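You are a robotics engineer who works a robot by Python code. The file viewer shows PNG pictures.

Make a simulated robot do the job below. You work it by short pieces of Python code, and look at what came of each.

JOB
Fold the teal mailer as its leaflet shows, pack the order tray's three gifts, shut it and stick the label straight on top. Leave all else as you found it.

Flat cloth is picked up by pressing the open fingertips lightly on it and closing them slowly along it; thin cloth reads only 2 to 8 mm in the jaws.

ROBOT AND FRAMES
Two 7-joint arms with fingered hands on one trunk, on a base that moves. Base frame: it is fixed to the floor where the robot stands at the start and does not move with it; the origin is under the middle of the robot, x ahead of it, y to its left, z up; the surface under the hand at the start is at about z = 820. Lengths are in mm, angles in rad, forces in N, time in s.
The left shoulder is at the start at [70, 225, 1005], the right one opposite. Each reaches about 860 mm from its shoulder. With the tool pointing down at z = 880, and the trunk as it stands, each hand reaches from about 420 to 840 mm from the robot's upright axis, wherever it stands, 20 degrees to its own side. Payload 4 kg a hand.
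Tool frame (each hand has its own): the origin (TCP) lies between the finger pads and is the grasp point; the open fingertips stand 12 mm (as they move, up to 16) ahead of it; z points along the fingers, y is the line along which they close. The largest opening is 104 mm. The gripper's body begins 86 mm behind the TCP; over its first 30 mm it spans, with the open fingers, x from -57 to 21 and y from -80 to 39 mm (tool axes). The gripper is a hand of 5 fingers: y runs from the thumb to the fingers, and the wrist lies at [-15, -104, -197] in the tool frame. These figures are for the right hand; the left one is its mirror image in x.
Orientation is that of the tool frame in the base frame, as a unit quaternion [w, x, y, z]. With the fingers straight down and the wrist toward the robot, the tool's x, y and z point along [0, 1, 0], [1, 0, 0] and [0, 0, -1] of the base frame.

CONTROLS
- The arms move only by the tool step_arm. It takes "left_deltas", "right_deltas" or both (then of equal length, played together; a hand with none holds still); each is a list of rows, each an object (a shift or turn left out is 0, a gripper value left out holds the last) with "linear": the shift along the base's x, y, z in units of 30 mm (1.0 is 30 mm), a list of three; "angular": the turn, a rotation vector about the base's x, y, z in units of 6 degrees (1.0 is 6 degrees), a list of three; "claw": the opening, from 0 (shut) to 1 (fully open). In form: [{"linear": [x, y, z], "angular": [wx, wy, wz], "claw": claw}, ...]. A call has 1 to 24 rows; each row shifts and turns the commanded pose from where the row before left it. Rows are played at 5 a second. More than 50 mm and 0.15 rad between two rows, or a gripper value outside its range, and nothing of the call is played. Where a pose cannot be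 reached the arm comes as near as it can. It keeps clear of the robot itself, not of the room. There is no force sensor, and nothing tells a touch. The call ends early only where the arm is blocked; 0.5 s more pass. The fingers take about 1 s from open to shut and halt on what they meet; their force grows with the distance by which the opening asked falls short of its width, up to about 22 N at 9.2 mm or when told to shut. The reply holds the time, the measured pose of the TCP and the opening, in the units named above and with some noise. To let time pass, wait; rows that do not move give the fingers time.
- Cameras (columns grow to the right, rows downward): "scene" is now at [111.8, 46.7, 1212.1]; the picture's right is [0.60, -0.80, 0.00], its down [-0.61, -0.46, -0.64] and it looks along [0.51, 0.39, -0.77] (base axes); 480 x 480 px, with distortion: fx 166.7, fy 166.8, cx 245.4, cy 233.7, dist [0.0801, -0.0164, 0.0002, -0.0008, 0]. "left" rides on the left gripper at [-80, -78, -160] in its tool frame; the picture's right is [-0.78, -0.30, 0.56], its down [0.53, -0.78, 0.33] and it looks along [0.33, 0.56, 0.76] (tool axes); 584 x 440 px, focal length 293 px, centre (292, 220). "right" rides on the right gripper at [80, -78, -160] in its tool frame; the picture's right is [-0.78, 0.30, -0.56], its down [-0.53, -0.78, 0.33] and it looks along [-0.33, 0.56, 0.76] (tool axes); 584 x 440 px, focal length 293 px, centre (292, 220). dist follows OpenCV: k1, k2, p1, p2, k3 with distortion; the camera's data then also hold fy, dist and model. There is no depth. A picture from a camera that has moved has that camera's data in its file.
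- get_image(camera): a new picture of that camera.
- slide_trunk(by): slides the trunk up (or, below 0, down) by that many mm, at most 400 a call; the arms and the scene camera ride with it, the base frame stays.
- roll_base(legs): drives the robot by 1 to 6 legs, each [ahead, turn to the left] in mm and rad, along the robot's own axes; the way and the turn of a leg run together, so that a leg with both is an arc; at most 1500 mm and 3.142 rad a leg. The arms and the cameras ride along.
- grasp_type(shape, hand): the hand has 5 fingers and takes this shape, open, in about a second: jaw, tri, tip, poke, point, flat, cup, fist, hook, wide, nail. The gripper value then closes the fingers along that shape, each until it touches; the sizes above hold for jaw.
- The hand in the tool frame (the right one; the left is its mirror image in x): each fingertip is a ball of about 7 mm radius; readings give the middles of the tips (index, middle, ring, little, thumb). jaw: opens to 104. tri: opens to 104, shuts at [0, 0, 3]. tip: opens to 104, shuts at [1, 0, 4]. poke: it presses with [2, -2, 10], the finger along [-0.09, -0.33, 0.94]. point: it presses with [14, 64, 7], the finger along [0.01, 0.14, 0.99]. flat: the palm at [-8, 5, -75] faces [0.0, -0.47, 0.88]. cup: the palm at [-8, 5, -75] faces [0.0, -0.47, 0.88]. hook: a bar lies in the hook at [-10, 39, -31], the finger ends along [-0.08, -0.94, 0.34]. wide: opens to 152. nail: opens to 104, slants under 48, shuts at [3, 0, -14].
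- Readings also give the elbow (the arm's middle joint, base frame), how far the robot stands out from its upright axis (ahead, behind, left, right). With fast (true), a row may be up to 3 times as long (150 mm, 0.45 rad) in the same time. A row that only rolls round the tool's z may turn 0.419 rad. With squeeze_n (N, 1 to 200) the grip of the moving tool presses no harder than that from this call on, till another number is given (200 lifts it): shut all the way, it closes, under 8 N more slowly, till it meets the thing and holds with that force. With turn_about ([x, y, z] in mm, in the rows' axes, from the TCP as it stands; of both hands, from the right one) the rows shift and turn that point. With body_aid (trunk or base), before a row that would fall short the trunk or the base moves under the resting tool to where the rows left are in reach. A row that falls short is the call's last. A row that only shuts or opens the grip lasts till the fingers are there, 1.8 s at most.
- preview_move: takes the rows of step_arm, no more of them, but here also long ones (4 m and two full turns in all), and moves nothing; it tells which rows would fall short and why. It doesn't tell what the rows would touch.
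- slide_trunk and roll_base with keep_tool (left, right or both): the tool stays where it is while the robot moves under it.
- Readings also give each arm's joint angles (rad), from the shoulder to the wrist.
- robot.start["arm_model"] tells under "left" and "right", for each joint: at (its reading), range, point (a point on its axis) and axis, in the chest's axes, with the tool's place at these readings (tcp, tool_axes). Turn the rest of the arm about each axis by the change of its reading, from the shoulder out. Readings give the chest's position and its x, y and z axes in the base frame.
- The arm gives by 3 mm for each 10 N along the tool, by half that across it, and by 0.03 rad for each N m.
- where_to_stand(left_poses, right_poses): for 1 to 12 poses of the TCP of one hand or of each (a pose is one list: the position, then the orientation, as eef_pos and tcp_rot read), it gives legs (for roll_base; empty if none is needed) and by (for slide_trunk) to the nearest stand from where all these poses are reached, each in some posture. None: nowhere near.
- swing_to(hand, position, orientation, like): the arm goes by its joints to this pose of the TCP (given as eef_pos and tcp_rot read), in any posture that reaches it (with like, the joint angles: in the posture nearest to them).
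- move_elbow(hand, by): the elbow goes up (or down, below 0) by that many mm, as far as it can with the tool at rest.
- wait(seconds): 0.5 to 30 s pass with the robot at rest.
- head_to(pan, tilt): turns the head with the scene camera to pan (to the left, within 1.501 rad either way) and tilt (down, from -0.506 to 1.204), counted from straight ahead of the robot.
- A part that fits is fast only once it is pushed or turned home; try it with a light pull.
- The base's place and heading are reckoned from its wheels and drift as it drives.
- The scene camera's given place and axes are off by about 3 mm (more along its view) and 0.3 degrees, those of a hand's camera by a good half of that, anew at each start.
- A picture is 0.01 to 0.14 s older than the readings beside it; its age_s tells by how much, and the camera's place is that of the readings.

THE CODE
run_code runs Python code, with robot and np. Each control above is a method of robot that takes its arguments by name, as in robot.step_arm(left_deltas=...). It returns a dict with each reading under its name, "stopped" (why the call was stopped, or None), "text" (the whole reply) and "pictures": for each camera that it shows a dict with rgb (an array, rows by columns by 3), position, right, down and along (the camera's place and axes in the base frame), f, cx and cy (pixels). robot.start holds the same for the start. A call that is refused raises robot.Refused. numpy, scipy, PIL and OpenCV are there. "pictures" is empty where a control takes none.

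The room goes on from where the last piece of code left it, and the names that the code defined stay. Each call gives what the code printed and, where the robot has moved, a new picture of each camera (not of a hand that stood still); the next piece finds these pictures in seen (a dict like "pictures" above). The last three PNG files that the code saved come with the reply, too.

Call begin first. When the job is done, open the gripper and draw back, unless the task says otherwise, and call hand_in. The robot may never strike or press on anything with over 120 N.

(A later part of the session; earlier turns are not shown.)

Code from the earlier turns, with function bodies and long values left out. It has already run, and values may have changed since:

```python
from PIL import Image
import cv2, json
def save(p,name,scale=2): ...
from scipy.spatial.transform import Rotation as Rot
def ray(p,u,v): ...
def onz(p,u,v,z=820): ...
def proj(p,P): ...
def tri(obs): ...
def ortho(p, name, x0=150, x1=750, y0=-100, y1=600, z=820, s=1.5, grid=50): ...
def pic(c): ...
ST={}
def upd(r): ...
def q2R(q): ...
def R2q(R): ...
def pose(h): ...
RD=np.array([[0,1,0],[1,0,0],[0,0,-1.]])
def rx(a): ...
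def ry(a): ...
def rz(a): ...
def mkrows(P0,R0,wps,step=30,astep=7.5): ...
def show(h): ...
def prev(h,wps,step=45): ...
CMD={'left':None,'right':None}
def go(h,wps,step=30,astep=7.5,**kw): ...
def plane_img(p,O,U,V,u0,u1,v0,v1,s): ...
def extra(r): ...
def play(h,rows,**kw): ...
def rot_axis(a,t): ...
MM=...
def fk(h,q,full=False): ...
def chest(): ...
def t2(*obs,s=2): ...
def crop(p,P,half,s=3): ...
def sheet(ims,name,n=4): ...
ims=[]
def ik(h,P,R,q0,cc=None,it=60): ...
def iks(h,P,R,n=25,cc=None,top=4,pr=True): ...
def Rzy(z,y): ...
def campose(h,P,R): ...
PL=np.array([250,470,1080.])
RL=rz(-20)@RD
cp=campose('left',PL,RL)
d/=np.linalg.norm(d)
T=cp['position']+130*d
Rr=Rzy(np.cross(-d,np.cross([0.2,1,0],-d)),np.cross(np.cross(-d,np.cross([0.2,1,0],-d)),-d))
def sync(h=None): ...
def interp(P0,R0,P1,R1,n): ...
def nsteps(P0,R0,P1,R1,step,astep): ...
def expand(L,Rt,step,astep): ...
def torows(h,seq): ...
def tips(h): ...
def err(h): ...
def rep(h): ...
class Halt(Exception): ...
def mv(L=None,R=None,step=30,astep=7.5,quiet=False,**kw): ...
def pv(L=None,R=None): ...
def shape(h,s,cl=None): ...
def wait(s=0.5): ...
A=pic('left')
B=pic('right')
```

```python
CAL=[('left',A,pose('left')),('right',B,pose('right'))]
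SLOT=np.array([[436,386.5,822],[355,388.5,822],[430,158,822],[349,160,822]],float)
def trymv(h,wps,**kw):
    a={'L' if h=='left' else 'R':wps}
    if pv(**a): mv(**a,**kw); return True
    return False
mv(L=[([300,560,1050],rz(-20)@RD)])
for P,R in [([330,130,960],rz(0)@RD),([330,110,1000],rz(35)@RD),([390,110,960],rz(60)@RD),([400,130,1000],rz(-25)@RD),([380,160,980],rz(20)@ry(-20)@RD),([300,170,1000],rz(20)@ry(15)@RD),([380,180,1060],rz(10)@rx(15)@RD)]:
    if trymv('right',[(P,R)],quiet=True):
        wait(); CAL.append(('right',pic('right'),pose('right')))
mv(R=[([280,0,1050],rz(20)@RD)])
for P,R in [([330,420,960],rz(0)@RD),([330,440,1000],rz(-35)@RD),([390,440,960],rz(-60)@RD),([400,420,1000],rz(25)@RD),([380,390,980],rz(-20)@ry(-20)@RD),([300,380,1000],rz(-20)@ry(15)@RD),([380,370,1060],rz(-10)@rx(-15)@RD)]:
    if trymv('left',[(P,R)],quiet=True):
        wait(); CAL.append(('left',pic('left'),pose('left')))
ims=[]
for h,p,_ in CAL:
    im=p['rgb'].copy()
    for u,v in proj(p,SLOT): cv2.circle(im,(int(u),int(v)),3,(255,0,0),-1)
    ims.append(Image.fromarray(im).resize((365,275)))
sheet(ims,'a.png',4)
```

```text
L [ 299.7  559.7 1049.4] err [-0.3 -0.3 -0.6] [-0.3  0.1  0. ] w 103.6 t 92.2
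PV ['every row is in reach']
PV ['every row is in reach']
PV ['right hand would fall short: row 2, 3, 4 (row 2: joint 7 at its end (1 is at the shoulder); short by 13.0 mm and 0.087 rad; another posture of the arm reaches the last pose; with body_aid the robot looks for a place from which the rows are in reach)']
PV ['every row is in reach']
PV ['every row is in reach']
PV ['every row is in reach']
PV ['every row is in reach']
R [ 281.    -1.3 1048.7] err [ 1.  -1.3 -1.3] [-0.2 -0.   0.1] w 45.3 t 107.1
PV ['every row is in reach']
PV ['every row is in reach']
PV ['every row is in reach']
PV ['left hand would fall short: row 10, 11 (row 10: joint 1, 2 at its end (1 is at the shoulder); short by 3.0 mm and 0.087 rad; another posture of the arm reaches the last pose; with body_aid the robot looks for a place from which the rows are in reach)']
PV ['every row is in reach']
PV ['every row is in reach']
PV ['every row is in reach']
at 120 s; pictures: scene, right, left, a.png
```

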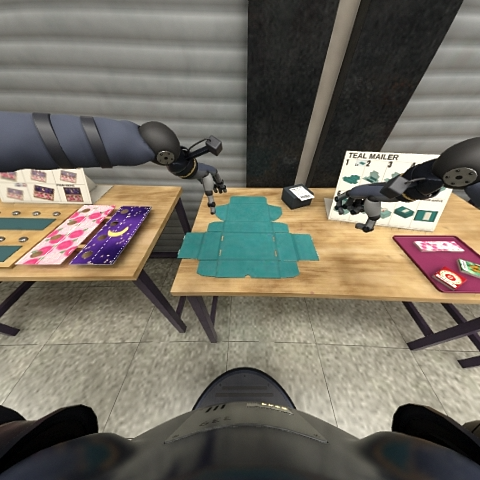

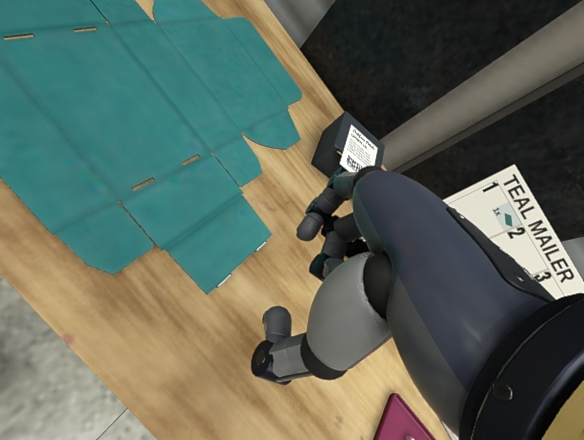

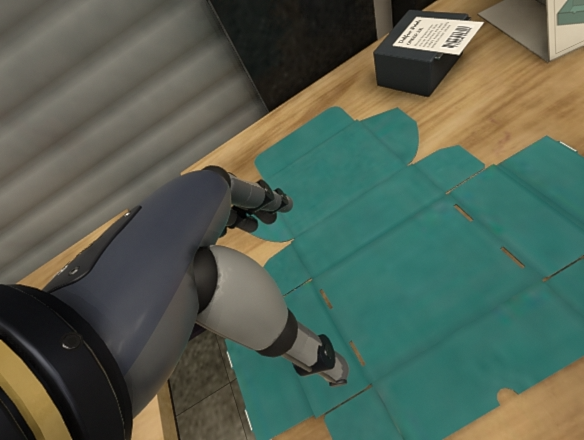

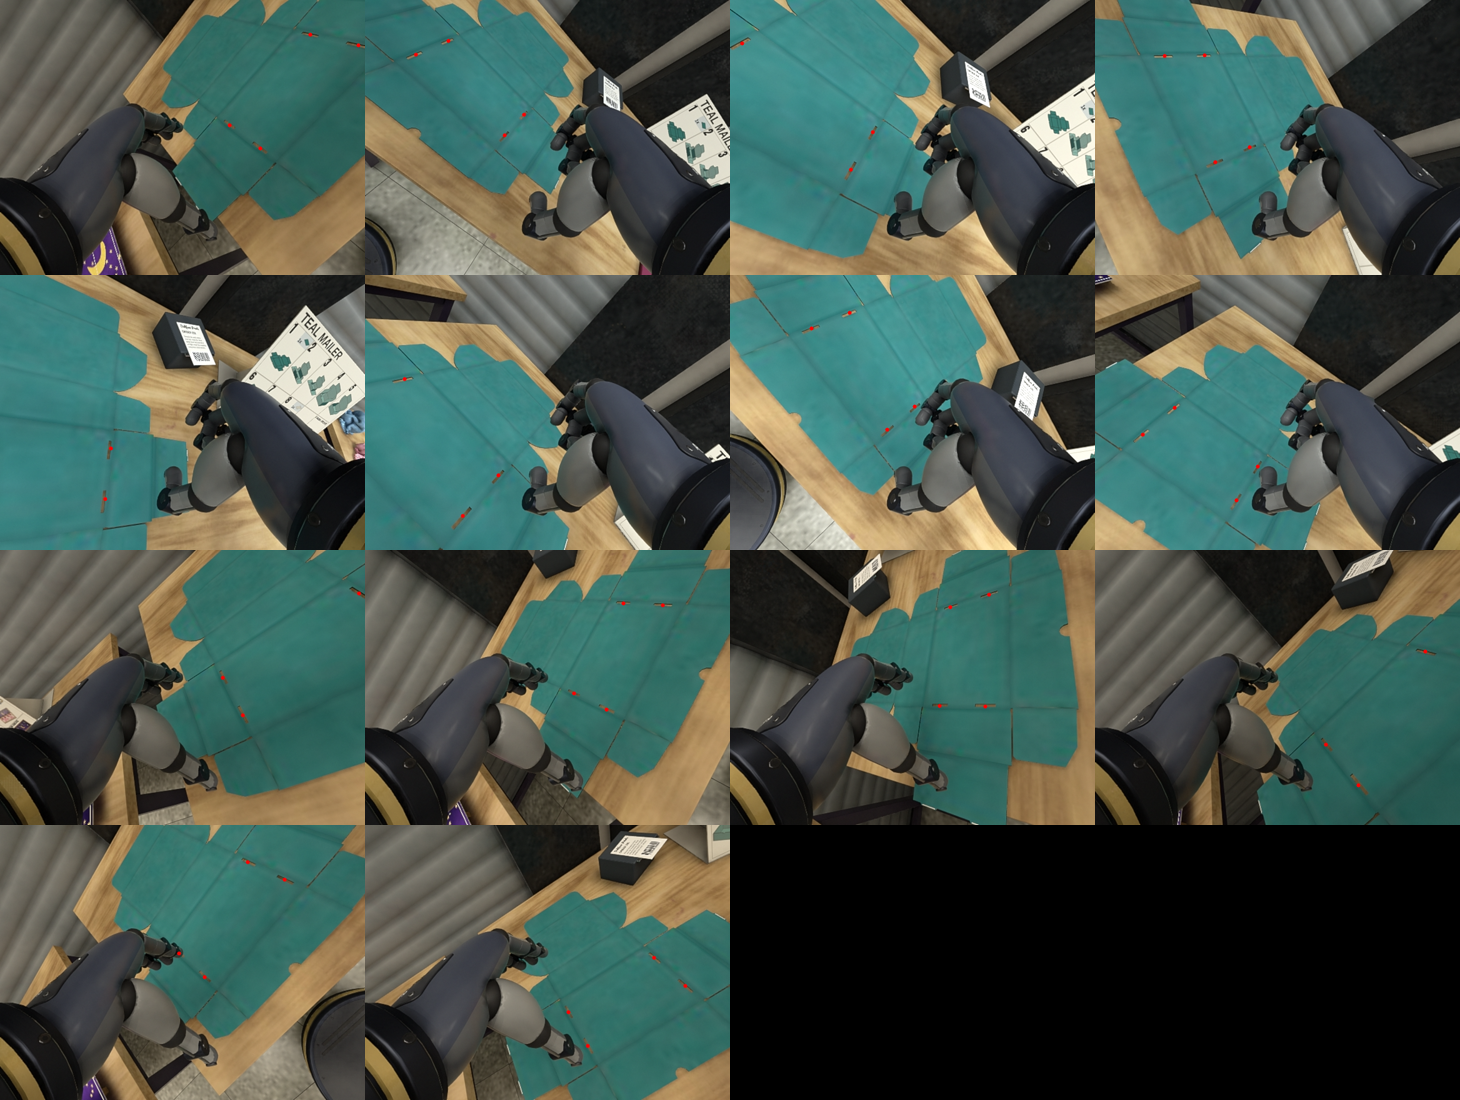

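```python
from scipy.optimize import least_squares
OBS=[];tiles=[]
for i,(h,p,_) in enumerate(CAL):
    for j,s_ in enumerate(SLOT):
        im=ortho(p,None,s_[0]-25,s_[0]+25,s_[1]-9,s_[1]+9,z=822,s=4,grid=0).astype(float)
        t=(im[...,1]-im[...,0])/(im[...,1]+8)
        bg=np.median(t); m=(t<bg*0.55)
        n,lab,st,cen=cv2.connectedComponentsWithStats(m.astype(np.uint8))
        if n<2 or bg<0.2: continue
        k=1+np.argmax(st[1:,4]);x,y,w,hh,a=st[k]
        if x==0 or y==0 or x+w>=im.shape[1] or y+hh>=im.shape[0] or not(110<hh<145): continue
        X=np.array([s_[0]+25-(cen[k][1]+.5)/4,s_[1]+9-(cen[k][0]+.5)/4,822]); OBS.append((i,j,proj(p,X)))
print(len(OBS))
def corr(p,d):
    q=dict(p);M=np.stack([p['right'],p['down'],p['along']],1);U,_,Vt=np.linalg.svd(M);M=U@Vt
    q['position']=np.array(p['position'])+M@d[:3];M2=M@Rot.from_rotvec(np.radians(d[3:6])).as_matrix()
    q['right'],q['down'],q['along']=M2[:,0],M2[:,1],M2[:,2];return q
def res(x):
    D={'left':x[:6],'right':x[6:12]};S_=x[12:].reshape(4,3);r=[]
    for i,j,uv in OBS:
        h,p,_=CAL[i];r+=list((proj(corr(p,D[h]),S_[j])-uv)/0.7)
    r+=list(x[:12]/np.array([2,2,3,.25,.25,.25]*2))
    return np.array(r)
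x0=np.r_[np.zeros(12),SLOT.ravel()];print('before',np.sqrt(np.mean(res(x0)[:-12]**2))*.7)
s=least_squares(res,x0);print('after',np.sqrt(np.mean(s.fun[:-12]**2))*.7);print(s.x[:12].round(2));print(s.x[12:].reshape(4,3).round(1))
DC={'left':s.x[:6],'right':s.x[6:12],'scene':np.zeros(6)}
def pic(c): return corr(robot.get_image(camera=c)['pictures'][c],DC[c])
print([ (i,j,(s.fun[2*k:2*k+2]*.7).round(1).tolist()) for k,(i,j,_) in enumerate(OBS)])
```

```text
47
before 1.4168906242878572
after 0.48738540941107444
[-1.25  1.02  0.39 -0.01  0.18 -0.11  0.06 -0.87  2.04  0.13  0.2   0.06]
[[436.  385.9 823.1]
 [355.9 388.1 822.3]
 [430.2 158.4 822.5]
 [349.1 160.4 822.8]]
[(0, 0, [1.0, -0.0]), (0, 1, [1.4, 0.2]), (0, 2, [1.2, 0.2]), (1, 0, [0.7, -0.3]), (1, 1, [1.0, -0.4]), (1, 2, [0.2, -0.4]), (1, 3, [0.4, -0.6]), (2, 0, [-0.3, 0.6]), (2, 2, [-0.5, 0.4]), (2, 3, [-0.6, 0.4]), (3, 0, [0.1, 0.3]), (3, 1, [0.3, 0.3]), (3, 2, [-0.5, -0.2]), (3, 3, [-0.3, -0.5]), (4, 2, [0.9, -0.3]), (4, 3, [1.0, -0.4]), (5, 0, [0.0, 0.1]), (5, 2, [-0.1, 0.3]), (5, 3, [0.0, 0.3]), (6, 0, [-0.3, -0.6]), (6, 1, [-0.1, -0.9]), (6, 2, [-0.5, -0.4]), (6, 3, [-0.6, -0.4]), (7, 0, [-0.1, 0.5]), (7, 1, [-0.2, 0.8]), (7, 2, [-0.5, 0.5]), (7, 3, [-0.3, 0.3]), (8, 0, [-0.1, 0.1]), (8, 1, [0.2, 0.2]), (9, 0, [0.3, 0.2]), (9, 1, [0.2, 0.1]), (9, 2, [0.3, 0.6]), (9, 3, [0.6, 0.4]), (10, 0, [-0.4, 0.3]), (10, 1, [0.0, 0.6]), (10, 2, [-0.7, 0.5]), (10, 3, [-0.2, 0.2]), (11, 0, [-0.9, -0.5]), (11, 1, [-0.4, -0.2]), (11, 2, [-0.3, -0.9]), (12, 1, [-0.3, 0.4]), (12, 2, [-0.8, -0.3]), (12, 3, [-0.6, -0.5]), (13, 0, [-0.1, 0.0]), (13, 1, [-0.1, -0.3]), (13, 2, [-0.4, -0.6]), (13, 3, [0.1, -0.4])]
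at 120 s; pictures: none, as the robot has not moved
```

```python
BX=dict(o=np.array([392.8,273.2,0.]),yaw=-1.55)
def W(a,b,z): return BX['o']+rz(BX['yaw'])@np.array([a,b,0.])+np.array([0,0,z])
def WR(R): return rz(BX['yaw'])@R
def toB(P): return (np.asarray(P,float)-BX['o'])@rz(BX['yaw'])
c,C=chest();print(c);show('left');show('right')
for dz in (0,100,200):
    cc=(c+[0,0,dz],C);print('dz',dz)
    print(' L hold');iks('left',W(35,50,834),WR(rz(-70)@RD),cc=cc,top=3)
    print(' R scoop');iks('right',W(-130,-60,818),WR(rz(0)@ry(-8)@RD),cc=cc,top=3)
```

```text
[-203.   291.9 1153.1]
left P [ 380.4  370.4 1060.6] y [ 0.98 -0.18 -0.  ] z [-0.05 -0.25 -0.97] w 103.6 q [-1.02  2.48  1.13  1.78  1.56 -0.83  1.1 ] el [105.1, 703.7, 1291.7]
right P [ 2.805e+02 -2.000e-01  1.049e+03] y [ 0.94  0.34 -0.  ] z [-0. -0. -1.] w 45.3 q [ 1.56  1.31 -1.24  2.09 -1.69  1.26 -2.69] el [-34.4, -248.9, 1160.8]
dz 0
 L hold
  m 0.69 [ 1.02  0.29 -0.92  1.13  1.28 -1.2  -0.67] el [150. 593. 997.]
  m 0.67 [ 0.99  0.27 -0.84  1.13  1.22 -1.24 -0.69] el [147. 585. 988.]
  m 0.65 [ 0.97  0.25 -0.8   1.13  1.19 -1.26 -0.7 ] el [145. 581. 983.]
 R scoop
  m 0.35 [ 0.38  0.36 -0.86  2.16 -0.09 -1.64  0.92] el [ -9. -39. 866.]
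  m 0.35 [ 0.35  0.34 -0.83  2.16 -0.11 -1.63  0.89] el [-15. -33. 862.]
  m 0.35 [ 0.37  0.36 -0.85  2.16 -0.1  -1.63  0.9 ] el [-12. -36. 864.]
dz 100
 L hold
  m 0.62 [ 0.92  0.22 -0.93  0.92  1.27 -1.05 -0.87] el [ 136.  568. 1065.]
  m 0.6 [ 0.9   0.2  -0.86  0.92  1.22 -1.07 -0.88] el [ 133.  563. 1060.]
  m 0.6 [ 0.89  0.19 -0.85  0.92  1.21 -1.08 -0.88] el [ 132.  562. 1058.]
 R scoop
  m 0.57 [ 0.26  0.4  -0.93  1.95 -0.21 -1.34  1.04] el [-44. -49. 957.]
  m 0.47 [-0.03  0.07 -0.53  1.95 -0.37 -1.21  0.57] el [-130.   52.  923.]
  m 0.14 [-0.12 -0.1  -0.39  1.95  2.73  1.13 -2.77] el [-155.  106.  926.]
dz 200
 L hold
  m 0.35 [ 0.93  0.02 -0.99  0.39  1.5  -0.86 -1.28] el [ 141.  504. 1165.]
  m 0.35 [ 0.91  0.01 -0.86  0.38  1.38 -0.89 -1.29] el [ 138.  501. 1162.]
  m 0.35 [ 0.89 -0.02 -0.68  0.38  1.21 -0.92 -1.3 ] el [ 135.  495. 1158.]
 R scoop
  m 0.76 [ 0.2   0.36 -0.97  1.65 -0.34 -1.07  1.17] el [ -62.  -35. 1047.]
  m 0.19 [-0.11 -0.02 -0.43  1.65  2.67  0.86 -2.55] el [-153.   80. 1023.]
  m 0.16 [-0.18 -0.24 -0.21  1.65 -0.47 -0.75  0.29] el [-173.  148. 1035.]
at 120 s; pictures: none, as the robot has not moved
```

```python
def swing(h,P,R,like=None):
    kw={} if like is None else {'like':[float(x) for x in like]}
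    r=upd(robot.swing_to(hand=h,position=[float(x) for x in P],orientation=R2q(R),**kw)); ex=extra(r)
    if ex or r['stopped']: print('NOTE',ex,r['stopped'])
    wait(); CMD[h]=(np.array(P,float),R); rep(h)
    if np.linalg.norm(err(h)[0])>6: sync(h)
    show(h)
def trunk(by,**kw):
    r=upd(robot.slide_trunk(by=by,**kw)); ex=extra(r)
    if ex or r['stopped']: print('NOTE',ex,r['stopped'])
    wait(); sync()
trunk(100)
P=W(-140,-140,1000);R=WR(RD);q,e,el=ik('right',P,R,[0.26,0.4,-0.93,1.95,-0.21,-1.34,1.04]);print(q.round(2),e,el)
swing('right',P,R,q)
P=W(35,120,1000);R=WR(rz(-60)@RD);q,e,el=ik('left',P,R,[0.9,0.4,-0.9,1.2,1.0,-1.1,-0.6]);print(q.round(2),e,el)
swing('left',P,R,q)
upd(robot.head_to(pan=0,tilt=0.9))
```

```text
[ 0.51  0.51 -0.59  2.33  0.34 -1.9   0.83] 0.0006365967500782423 [  22.22269624  -87.73241492 1006.04060317]
R [ 248.5  136.7 1000.3] err [-0.6 -0.3  0.3] [-0.2 -0.2 -0.1] w 45.3 t 127.9
right P [ 248.5  136.7 1000.3] y [ 1.   -0.03  0.  ] z [ 0. -0. -1.] w 45.3 q [ 0.77  0.74 -0.9   2.33  0.54 -1.77  1.13] el [49.1, -145.9, 1075.2]
[ 1.02  0.44 -0.76  1.33  1.22 -1.34 -0.48] 8.373591184361535e-06 [ 138.37267411  640.22521277 1104.10026235]
L [ 419.1  402.4 1007.5] err [-11.9  10.2   7.5] [-2.2 -4.5  2. ] w 103.7 t 135.4
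left P [ 419.1  402.4 1007.5] y [ 0.5  -0.86  0.07] z [ 0.08 -0.04 -1.  ] w 103.7 q [-1.18  2.58  0.81  1.5   2.42 -0.42 -0.67] el [143.1, 680.1, 1333.9]
at 136 s; pictures: scene, right, left
```

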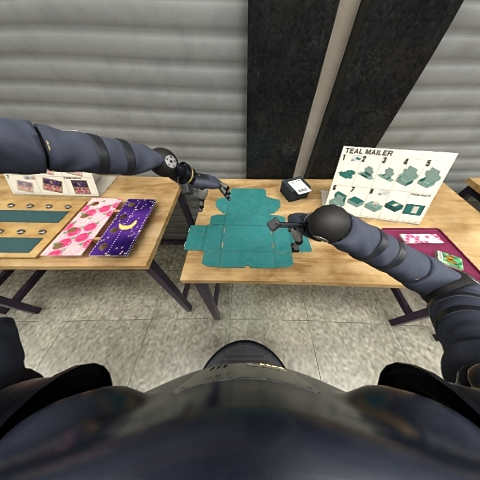

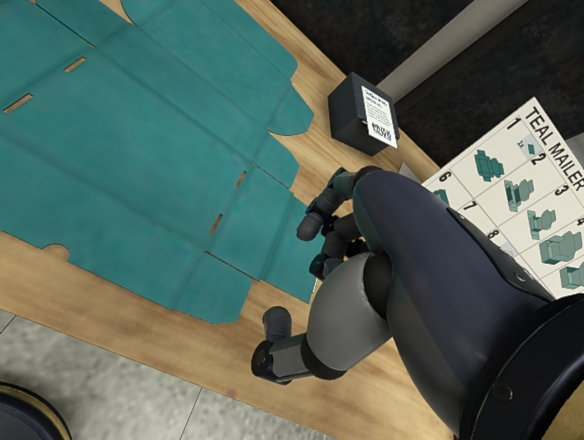

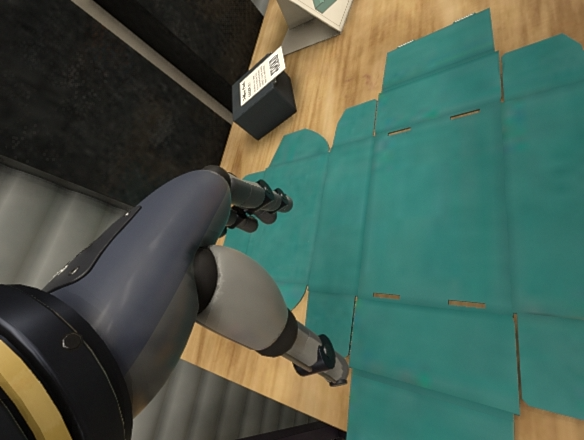

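```python
r=upd(robot.move_elbow(hand='left',by=-250));print(extra(r),r['stopped']);wait();show('left')
```

```text
['left hand out of reach, approached as far as the arm can: row 1'] None
left P [ 419.   402.2 1007.5] y [ 0.5  -0.86  0.07] z [ 0.08 -0.04 -1.  ] w 103.7 q [-1.18  2.58  0.81  1.5   2.42 -0.42 -0.67] el [143.1, 680.1, 1333.9]
at 137 s; pictures: scene
```

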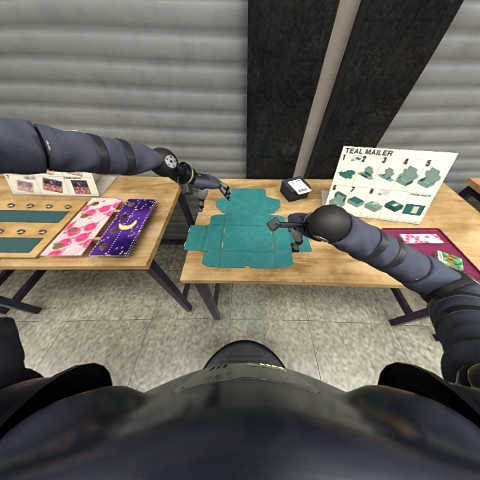

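```python
P=np.array([230,620,1100.]);R=WR(rz(0)@ry(-30)@RD);q,e,el=ik('left',P,R,[0.3,0.5,-0.3,1.9,0.0,-1.1,0.3]);print(q.round(2),e,el)
swing('left',P,R,q)
```

```text
[-0.25  0.86  0.56  2.51  0.79 -1.18  0.44] 0.07030352303625068 [-161.2799848   773.31600157 1033.31871393]
Traceback (most recent call last):
  File "code20", line 3, in <module>
    swing('left',P,R,q)
    ~~~~~^^^^^^^^^^^^^^
  File "code18", line 4, in swing
    r=upd(robot.swing_to(hand=h,position=[float(x) for x in P],orientation=R2q(R),**kw)); ex=extra(r)
          ~~~~~~~~~~~~~~^^^^^^^^^^^^^^^^^^^^^^^^^^^^^^^^^^^^^^^^^^^^^^^^^^^^^^^^^^^^^^^
Refused: it found no way there; nothing moved
at 137 s; pictures: scene
```

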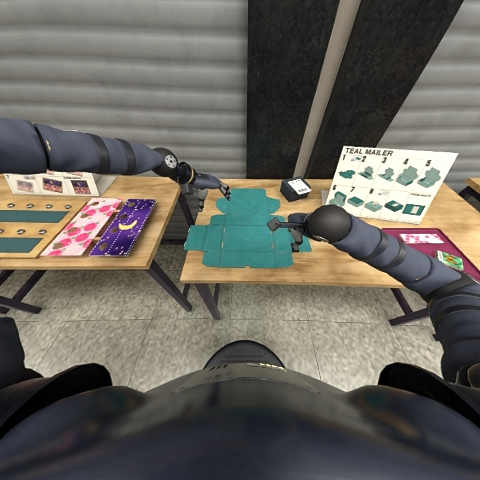

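```python
sync('left')
trymv('left',[([330,560,1120],rz(-30)@RD),([200,720,1230],rz(0)@RD)])
wait();show('left')
```

```text
PV ['every row is in reach']
L [ 201.   719.8 1231.7] err [ 1.  -0.2  1.7] [-0.3  0.2  0. ] w 103.7 t 141.6
left P [ 201.1  719.7 1231.9] y [ 1. -0. -0.] z [-0. -0. -1.] w 103.7 q [ 0.48  2.32 -0.34  2.04  2.15 -0.86  0.19] el [-211.0, 765.8, 1439.3]
at 142 s; pictures: scene, left
```

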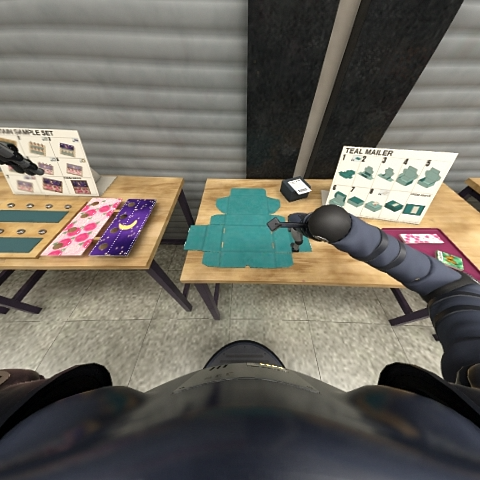

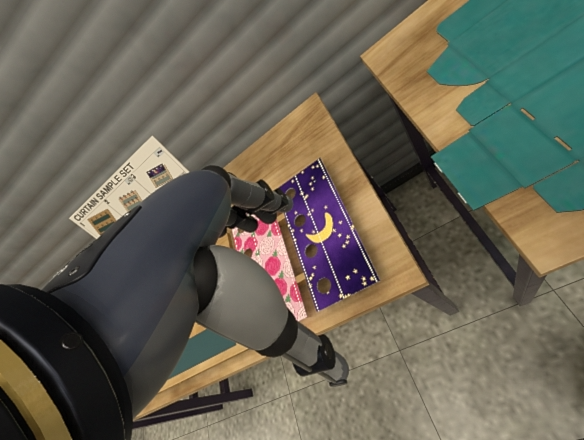

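```python
def jpath(h,q1,n=15):
    q0=np.array(ST[h+'_joint angles']);c,C=chest();Ps=np.array([c+C@fk(h,q0+(q1-q0)*t)[0] for t in np.linspace(0,1,n)])
    d=Ps[-1]-Ps[0];t=np.clip((Ps-Ps[0])@d/max(d@d,1e-6),0,1);dev=np.linalg.norm(Ps-Ps[0]-t[:,None]*d,axis=1).max()
    return round(dev),Ps.min(0).round(),Ps.max(0).round()
for P in ([330,520,1030],[300,560,1050],[380,480,1020]):
  for yw in(-30,-60):
    R=WR(rz(yw)@RD);q,e,el=ik('left',P,R,[0.7,0.6,-0.6,1.7,0.8,-1.3,-0.2]);print(P,yw,q.round(2),round(e,3),jpath('left',q))
```

```text
[330, 520, 1030] -30 [ 0.66  0.77 -0.36  1.98  1.02 -1.54  0.11] 0.0 (64, array([ 201.,  520., 1030.]), array([ 330.,  720., 1232.]))
[330, 520, 1030] -60 [ 0.76  0.79 -0.43  1.77  1.39 -1.53 -0.46] 0.0 (64, array([ 201.,  520., 1030.]), array([ 330.,  723., 1232.]))
[300, 560, 1050] -30 [ 0.58  0.91 -0.24  2.05  1.16 -1.54  0.09] 0.0 (44, array([ 201.,  560., 1050.]), array([ 300.,  719., 1232.]))
[300, 560, 1050] -60 [ 0.7   0.93 -0.33  1.85  1.5  -1.55 -0.48] 0.001 (45, array([ 201.,  560., 1050.]), array([ 300.,  719., 1232.]))
[380, 480, 1020] -30 [ 0.78  0.6  -0.47  1.8   0.91 -1.52  0.08] 0.0 (89, array([ 201.,  480., 1020.]), array([ 380.,  727., 1232.]))
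[380, 480, 1020] -60 [ 0.88  0.63 -0.53  1.59  1.28 -1.51 -0.49] 0.0 (89, array([ 201.,  480., 1020.]), array([ 380.,  733., 1232.]))
at 142 s; pictures: none, as the robot has not moved
```

```python
P=np.array([380,480,1020.]);R=WR(rz(-60)@RD)
swing('left',P,R,[0.88,0.63,-0.53,1.59,1.28,-1.51,-0.49])
shape('left','jaw',0.55)
print(ST['left_fingertips'])
pv(L=[(W(35,50,880),WR(rz(-70)@RD)),(W(35,50,830),)])
```

```text
L [ 379.   478.6 1019.1] err [-1.  -1.4 -0.9] [0.1 0.3 0.2] w 103.7 t 146.3
left P [ 379.   478.6 1019.1] y [ 0.48 -0.88 -0.  ] z [-0.  0. -1.] w 103.7 q [ 0.88  0.64 -0.54  1.59  1.29 -1.5  -0.48] el [92.0, 702.4, 1081.0]
[[-6.2, 35.0, 4.2], [10.0, 35.7, 4.9], [27.1, 36.4, -1.0], [41.7, 37.9, -12.3], [0.5, -36.0, 3.7]]
PV ['every row is in reach']
at 148 s; pictures: scene, left
```

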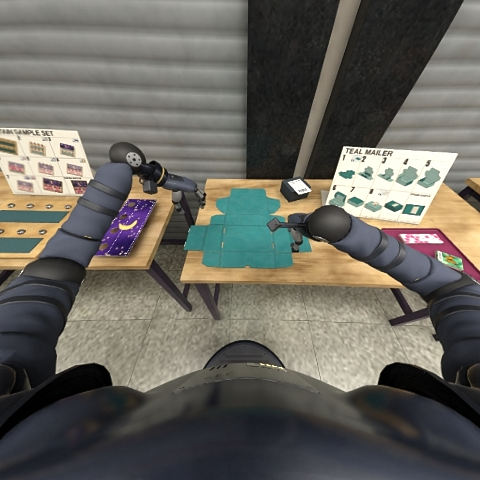

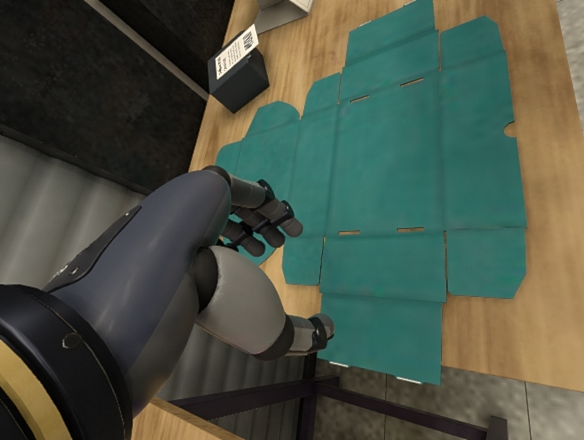

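```python
np.set_printoptions(suppress=True,linewidth=160)
mv(L=[(W(35,50,900),WR(rz(-75)@RD)),(W(35,50,843),)])
for z in [840,838,836,834,832,830]:
    mv(L=[(W(35,50,z),)],quiet=True); wait()
    e,a=err('left');print(z,e.round(1),a.round(1),tips('left')[:,2].round(1),np.array(ST['left_fingertips'])[[0,1,4]].tolist(),ST['chest position'])
```

```text
L [427.6 320.8 842.6] err [-1.5 -1.4 -0.4] [0.2 0.1 0.3] w 57.2 t 150.0
840 [-1.3  1.2  0.3] [0.2 0.1 0.3] [836.  835.2 841.1 852.4 838.5] [[-6.2, 35.8, 4.2], [10.0, 35.7, 4.9], [0.1, -37.6, 2.0]] [-202.5, 291.8, 1246.2]
838 [-0.  -0.9  0.1] [0.2 0.1 0.3] [833.8 833.  838.9 850.2 836.3] [[-6.2, 35.8, 4.2], [10.0, 35.7, 4.9], [0.1, -37.6, 2.0]] [-202.5, 291.8, 1246.2]
836 [0.1 0.9 1.7] [0.2 0.1 0.3] [833.4 832.6 838.5 849.8 835.9] [[-6.2, 35.8, 4.2], [10.0, 35.7, 4.9], [0.1, -37.6, 2.0]] [-202.5, 291.8, 1246.2]
834 [-0.   1.7  2. ] [0.1 0.2 0.3] [831.7 831.  836.8 848.1 834.1] [[-6.2, 35.8, 4.2], [10.0, 35.7, 4.9], [0.1, -37.6, 2.0]] [-202.9, 291.7, 1246.2]
832 [-0.   1.5  3.7] [-0.   0.1  0.3] [831.5 830.8 836.6 847.9 833.7] [[-6.2, 35.8, 4.2], [10.0, 35.7, 4.9], [0.1, -37.6, 2.0]] [-203.5, 291.5, 1245.5]
830 [-0. -0.  5.] [-0.1 -0.1  0.4] [830.9 831.1 836.1 847.5 831.4] [[-6.2, 35.8, 4.2], [11.3, 36.3, 4.0], [0.4, -36.6, 3.5]] [-203.9, 291.5, 1245.5]
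at 157 s; pictures: scene, left
```

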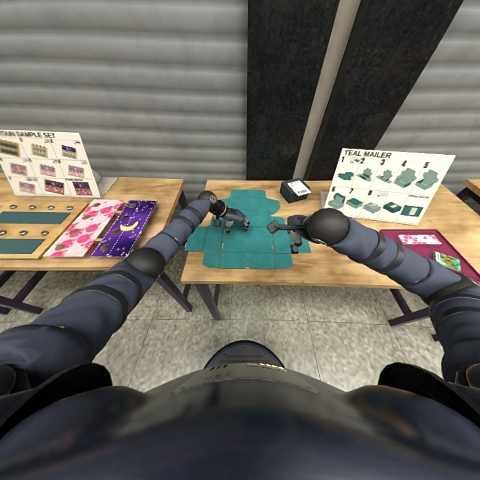

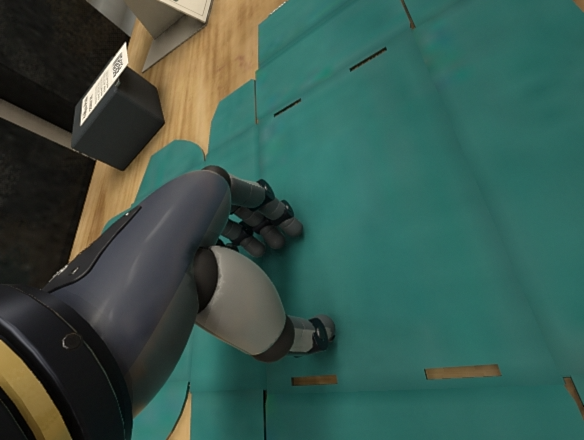

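```python
mv(L=[(W(35,50,831.5),)])
def at(P,R,off): return np.array(P,float)-R@np.array(off,float)
TH=np.array([0.9,-30.9,-13.6])
Rs=WR(ry(-5)@RD)
trymv('right',[(at(W(-172,-60,880),Rs,TH),Rs),(at(W(-172,-60,840),Rs,TH),)])
for z in [836,834,832,830,828]:
    mv(R=[(at(W(-172,-60,z),Rs,TH),)],quiet=True); wait()
    e,a=err('right');print(z,e.round(1),a.round(1),toB(tips('right')[[0,4]]).round(1).tolist())
save(pic('right'),'a.png')
```

```text
L [428.1 323.6 835.1] err [-1.   1.4  3.6] [-0.2 -0.3 -0. ] w 57.7 t 157.1
PV ['every row is in reach']
R [252.7 216.2 829.3] err [1.5 0.1 0.2] [0.1 0.3 0.2] w 45.3 t 159.9
836 [ 0.3 -0.1 -0.6] [-0.2  0.2  0. ] [[-109.7, -60.1, 841.0], [-171.5, -60.1, 836.2]]
834 [ 1.5  1.  -0.1] [-0.2  0.2  0. ] [[-108.5, -59.0, 839.5], [-170.3, -58.9, 834.7]]
832 [ 1.1 -0.4 -0.8] [-0.2  0.2  0. ] [[-108.9, -60.4, 836.8], [-170.7, -60.3, 832.0]]
830 [ 1.3 -1.2  0.5] [-0.2  0.2  0. ] [[-108.6, -61.2, 836.1], [-170.5, -61.1, 831.3]]
828 [ 1.  -0.5  1.2] [-0.2  0.2  0. ] [[-109.0, -60.5, 834.8], [-170.8, -60.4, 830.0]]
at 166 s; pictures: scene, right, left, a.png
```

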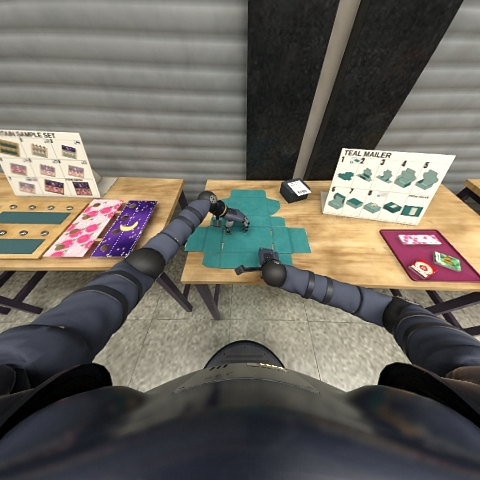

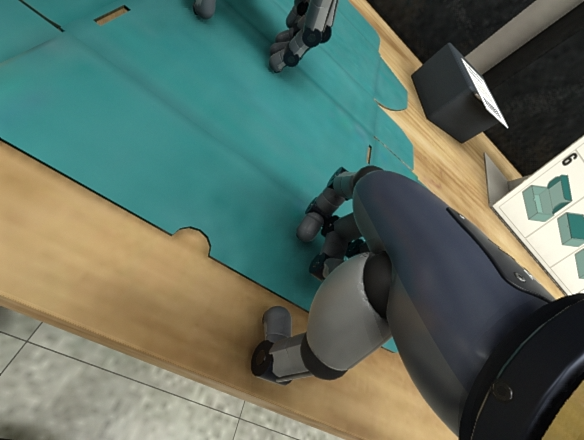

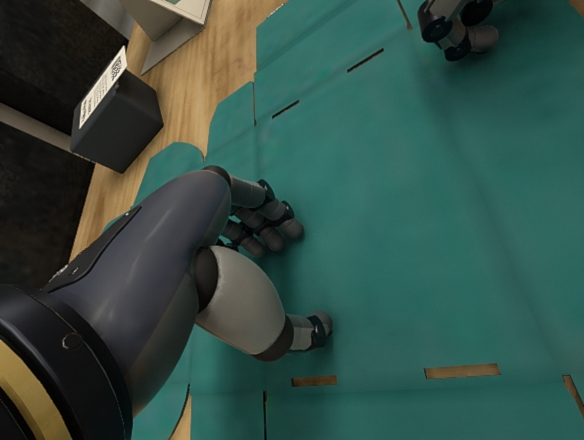

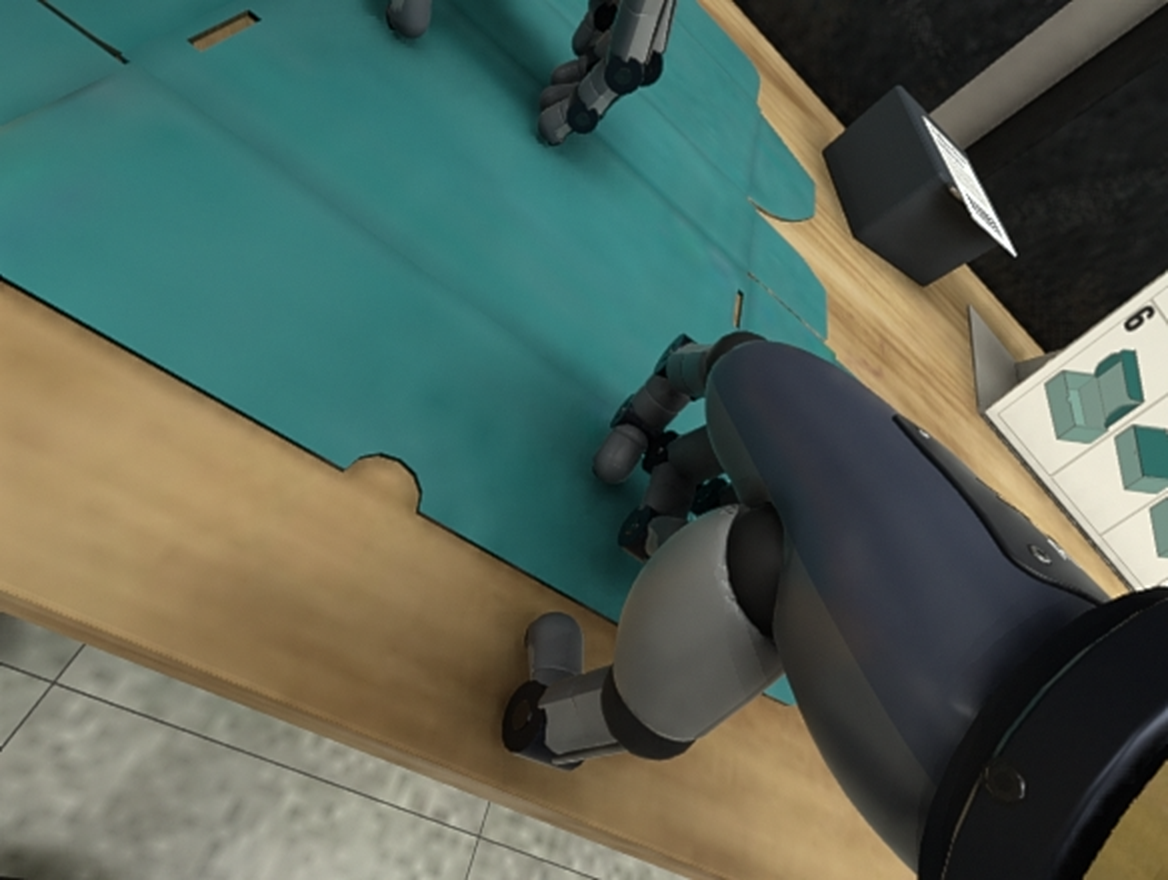

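```python
ims=[]
for a_ in [-164,-160,-156,-152,-148,-144]:
    mv(R=[(at(W(a_,-60,828),Rs,TH),)],quiet=True); wait()
    e,a=err('right');print(a_,e.round(1),a.round(1),toB(tips('right')[[0,4]]).round(1).tolist(),err('left')[0].round(1))
    p=pic('right');ims.append(crop(p,tips('right')[4]+[10,20,0],90,2.4))
    if abs(e[0])>4: break
sheet(ims,'a.png',3)
```

```text
-164 [-0.2  0.4 -0.3] [-0.2  0.2  0. ] [[-102.2, -59.6, 833.3], [-164.0, -59.6, 828.5]] [0.3 1.  3. ]
-160 [-0.4 -0.6  0.1] [-0.2  0.2  0. ] [[-98.4, -60.6, 833.7], [-160.2, -60.6, 828.9]] [0.3 1.  3. ]
-156 [-1.3 -1.4 -1.2] [0.1 0.4 0.2] [[-95.2, -61.5, 832.3], [-157.9, -61.9, 827.8]] [0.3 1.2 3. ]
-152 [-2.   1.4  1. ] [-0.   0.4  0.2] [[-92.0, -58.6, 834.5], [-154.9, -58.8, 830.0]] [0.4 1.3 3. ]
-148 [-1.1 -0.3 -2. ] [-0.   0.4  0.2] [[-87.0, -60.3, 831.5], [-150.0, -60.5, 827.0]] [-0.1  0.4  3.2]
-144 [-1.4 -0.8  0.3] [-0.   0.4  0.2] [[-83.3, -60.8, 833.8], [-145.2, -59.9, 829.7]] [-0.   0.4  3.2]
at 173 s; pictures: scene, right, a.png
```

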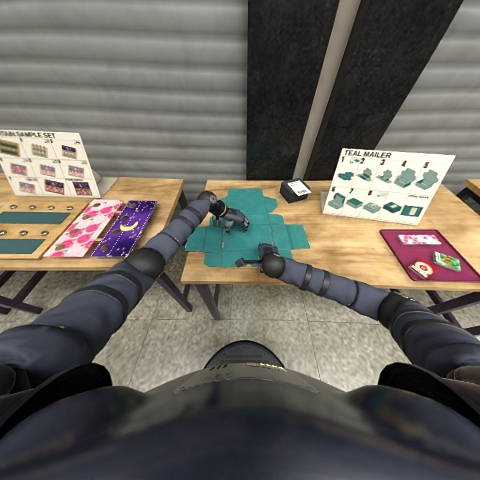

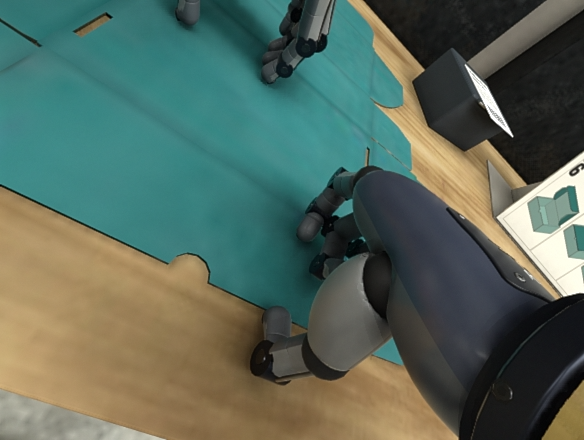

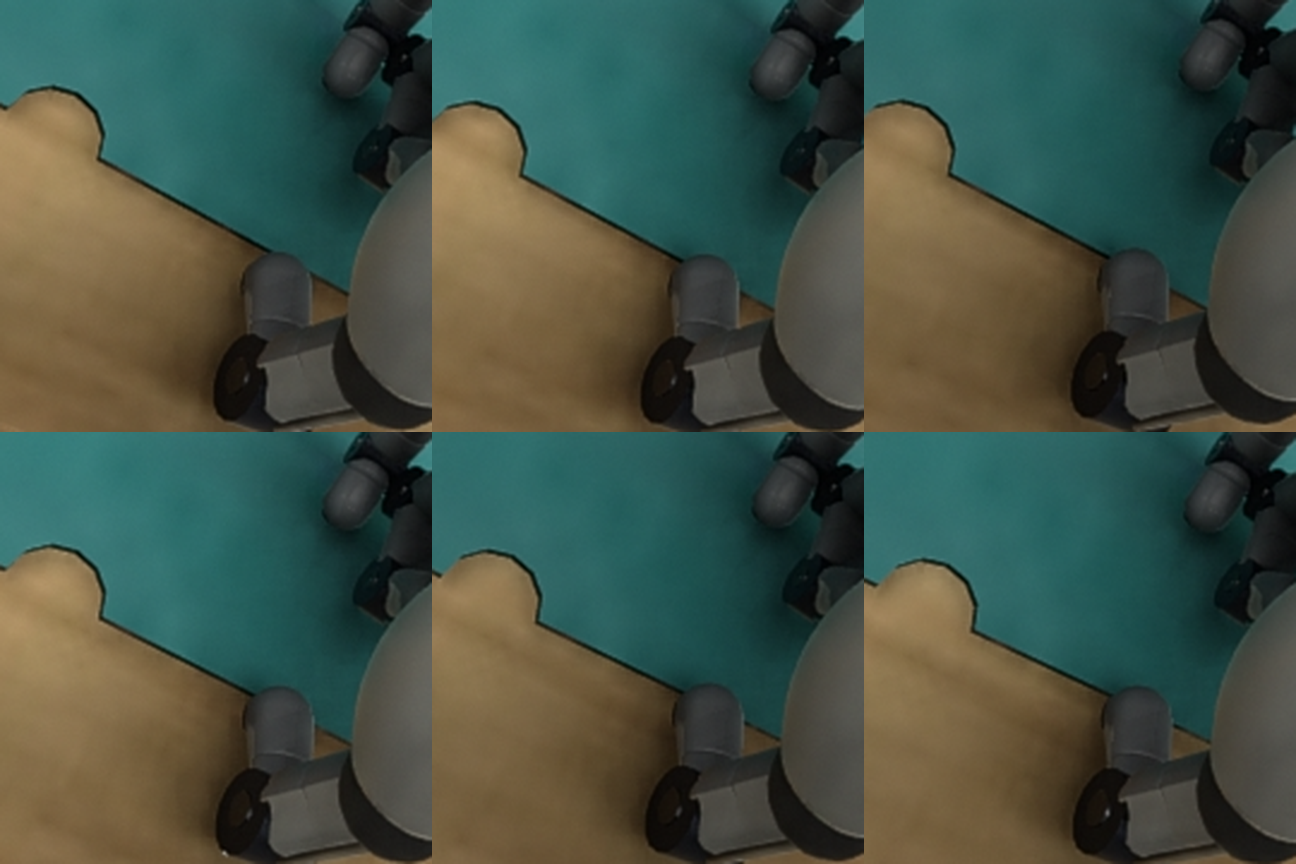

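```python
ims=[]
for a_,z in [(-143.5,831),(-143,834),(-142,838)]:
    mv(R=[(at(W(a_,-60,z),Rs,TH),)],quiet=True); wait()
    e,a=err('right');print(a_,e.round(1),a.round(1),toB(tips('right')[[0,4]]).round(1).tolist(),err('left')[0].round(1))
    p=pic('right');ims.append(crop(p,tips('right')[4]+[10,20,0],90,2.4))
sheet(ims,'a.png',3)
ortho(pic('left'),'b.png',200,560,100,450,z=822.5,s=2.5)
```

```text
-143.5 [ 0.7 -0.  -0.6] [0.1 0.3 0.2] [[-80.7, -60.0, 835.9], [-142.9, -60.5, 830.6]] [0.3 0.4 3.2]
-143 [0.1 0.3 0.2] [-0.2  0.2 -0.2] [[-80.9, -59.9, 839.8], [-142.8, -59.7, 836.1]] [0.3 0.3 3.2]
-142 [0.5 0.1 0.3] [-0.2  0.2 -0.2] [[-79.5, -60.0, 843.9], [-141.4, -59.9, 840.2]] [0.3 0.3 3.2]
at 176 s; pictures: scene, right, a.png, b.png
```

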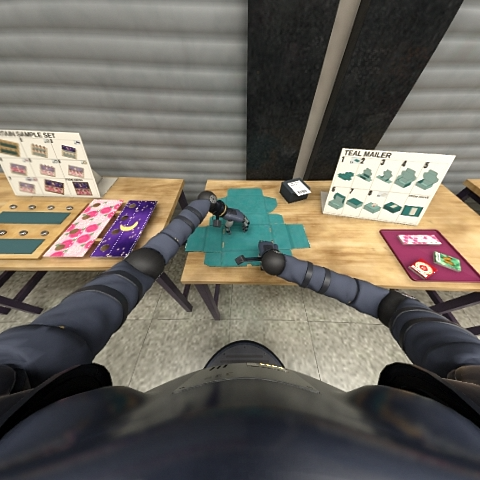

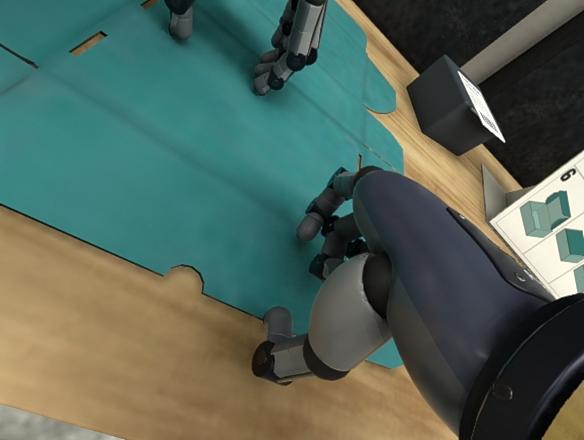

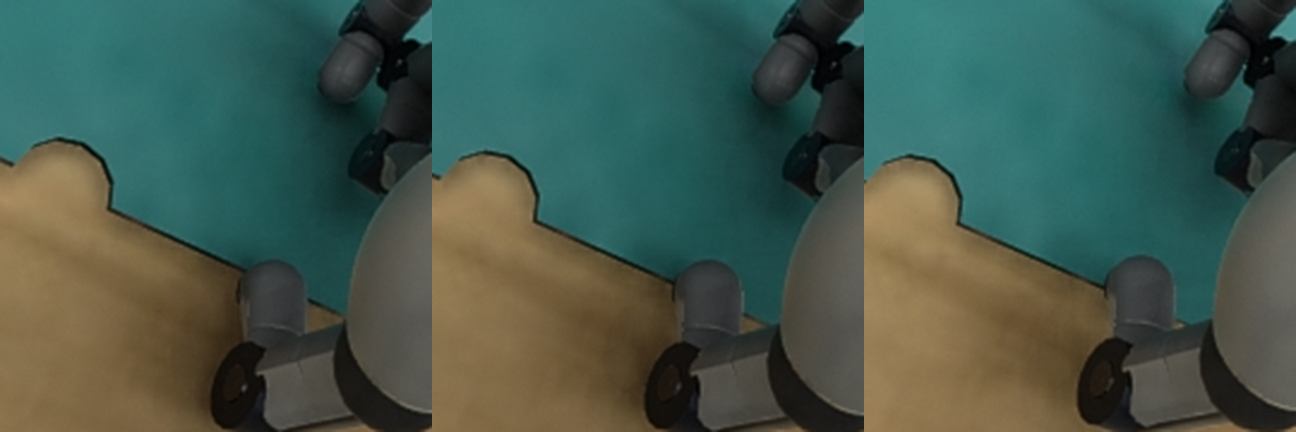

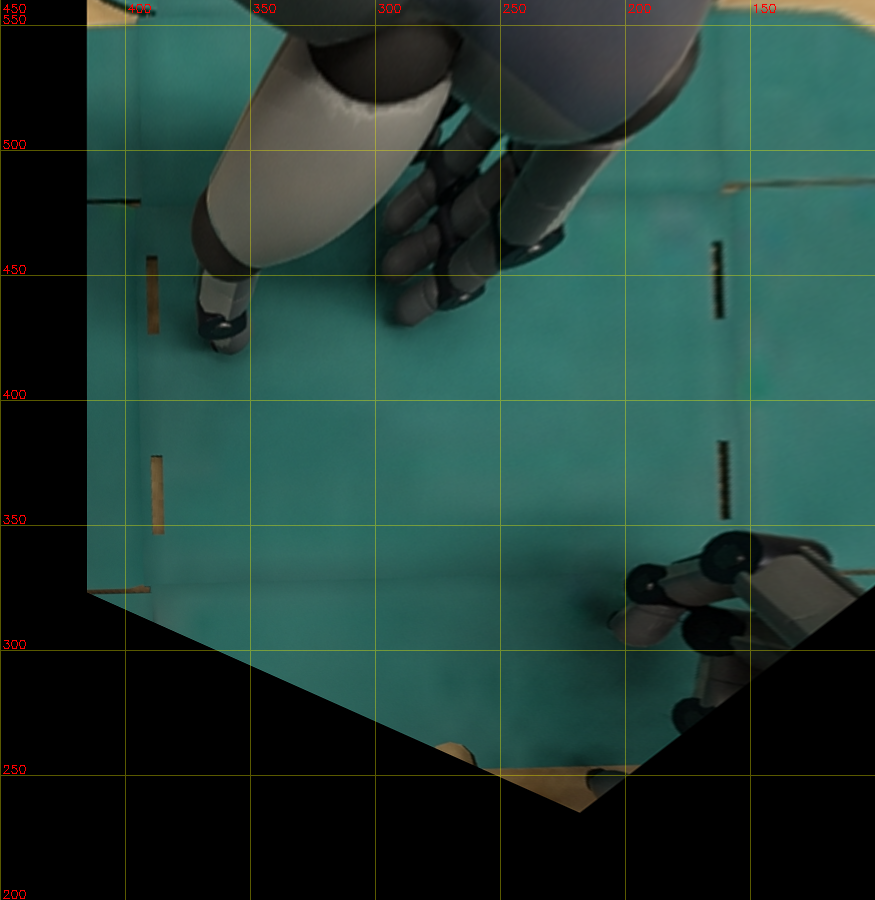

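```python
SL=np.array([[40.3,113.9],[-40.3,113.9],[40.3,-113.9],[-40.3,-113.9]])
def findslots(p,z=822.5,mx=22,my=12):
    out=[]
    for j,(a_,b_) in enumerate(SL):
        s_=W(a_,b_,z)
        im=ortho(p,None,s_[0]-16-mx,s_[0]+16+mx,s_[1]-my,s_[1]+my,z=z,s=4,grid=0).astype(float)
        t=(im[...,1]-im[...,0])/(im[...,1]+8); bg=np.median(t); m=(t<bg*0.55)|(im[...,1]<0.55*np.median(im[...,1]))
        n,lab,st,cen=cv2.connectedComponentsWithStats(m.astype(np.uint8))
        for k in range(1,n):
            x,y,w,hh,a=st[k]
            if x==0 or y==0 or x+w>=im.shape[1] or y+hh>=im.shape[0] or not(110<hh<145) or w>50: continue
            out.append((j,np.array([s_[0]+16+mx-(cen[k][1]+.5)/4,s_[1]+my-(cen[k][0]+.5)/4])))
    return out
def fit2d(A_,B_):
    A_=np.array(A_,float);B_=np.array(B_,float);a=A_-A_.mean(0);b=B_-B_.mean(0)
    th=np.arctan2((a[:,0]*b[:,1]-a[:,1]*b[:,0]).sum(),(a*b).sum());R=rz(np.degrees(th))[:2,:2];o=B_.mean(0)-R@A_.mean(0)
    return o,np.degrees(th),np.abs(A_@R.T+o-B_).max()
def refit(ps,**kw):
    F=[f for p in ps for f in findslots(p,**kw)]
    if len({j for j,_ in F})<2: print('few slots',F);return
    o,th,e=fit2d([SL[j] for j,_ in F],[x for _,x in F]);print('slots',[j for j,_ in F],o.round(1),round(th,2),'res',round(e,1))
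    if e<3: BX['o']=np.r_[o,0];BX['yaw']=th
refit([pic('left')])
Rs=WR(ry(-4)@RD)
mv(R=[(at(W(-172,-20,838),Rs,TH),Rs)])
for z in [830,829,828,827,826,825,824]:
    mv(R=[(at(W(-172,-20,z),Rs,TH),)],quiet=True); wait()
    e,a=err('right');print(z,e.round(1),a.round(1),toB(tips('right')[[0,4]]).round(1).tolist(),ST['right_fingertips'][4])
```

```text
slots [0, 1, 2, 3] [404.9 274.9] 1.61 res 1.0
R [265.9 250.  826.8] err [ 0.5 -0.   0.2] [ 0.  -0.3 -0.1] w 46.9 t 176.7
830 [0.9 1.4 0.3] [ 0.2 -0.3 -0.1] [[-109.1, -18.9, 835.1], [-171.0, -18.8, 832.0]] [0.8, -30.7, -15.4]
829 [1.  0.8 0.2] [ 0.1 -0.2 -0.1] [[-109.0, -19.4, 834.0], [-170.9, -19.4, 830.9]] [0.8, -30.7, -15.4]
828 [0.4 0.2 0.2] [ 0.1 -0.2 -0.1] [[-109.6, -20.0, 833.0], [-171.5, -19.9, 829.9]] [0.8, -30.7, -15.4]
827 [-0.6  0.5  0.7] [ 0.1 -0.2 -0.1] [[-110.6, -19.7, 832.5], [-172.5, -19.6, 829.4]] [0.8, -30.7, -15.4]
826 [-0.9  0.9  0.1] [ 0.1 -0.1 -0.1] [[-110.8, -19.3, 830.8], [-172.8, -19.2, 827.9]] [0.8, -30.7, -15.4]
825 [1.1 0.1 2. ] [ 0.1 -0.1 -0.1] [[-108.8, -20.1, 831.7], [-170.8, -20.1, 828.8]] [0.8, -30.7, -15.4]
824 [0.9 0.5 2.9] [ 0.1 -0.1 -0.1] [[-109.0, -19.7, 831.6], [-171.8, -19.0, 827.6]] [1.5, -31.6, -14.4]
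at 183 s; pictures: scene, right
```

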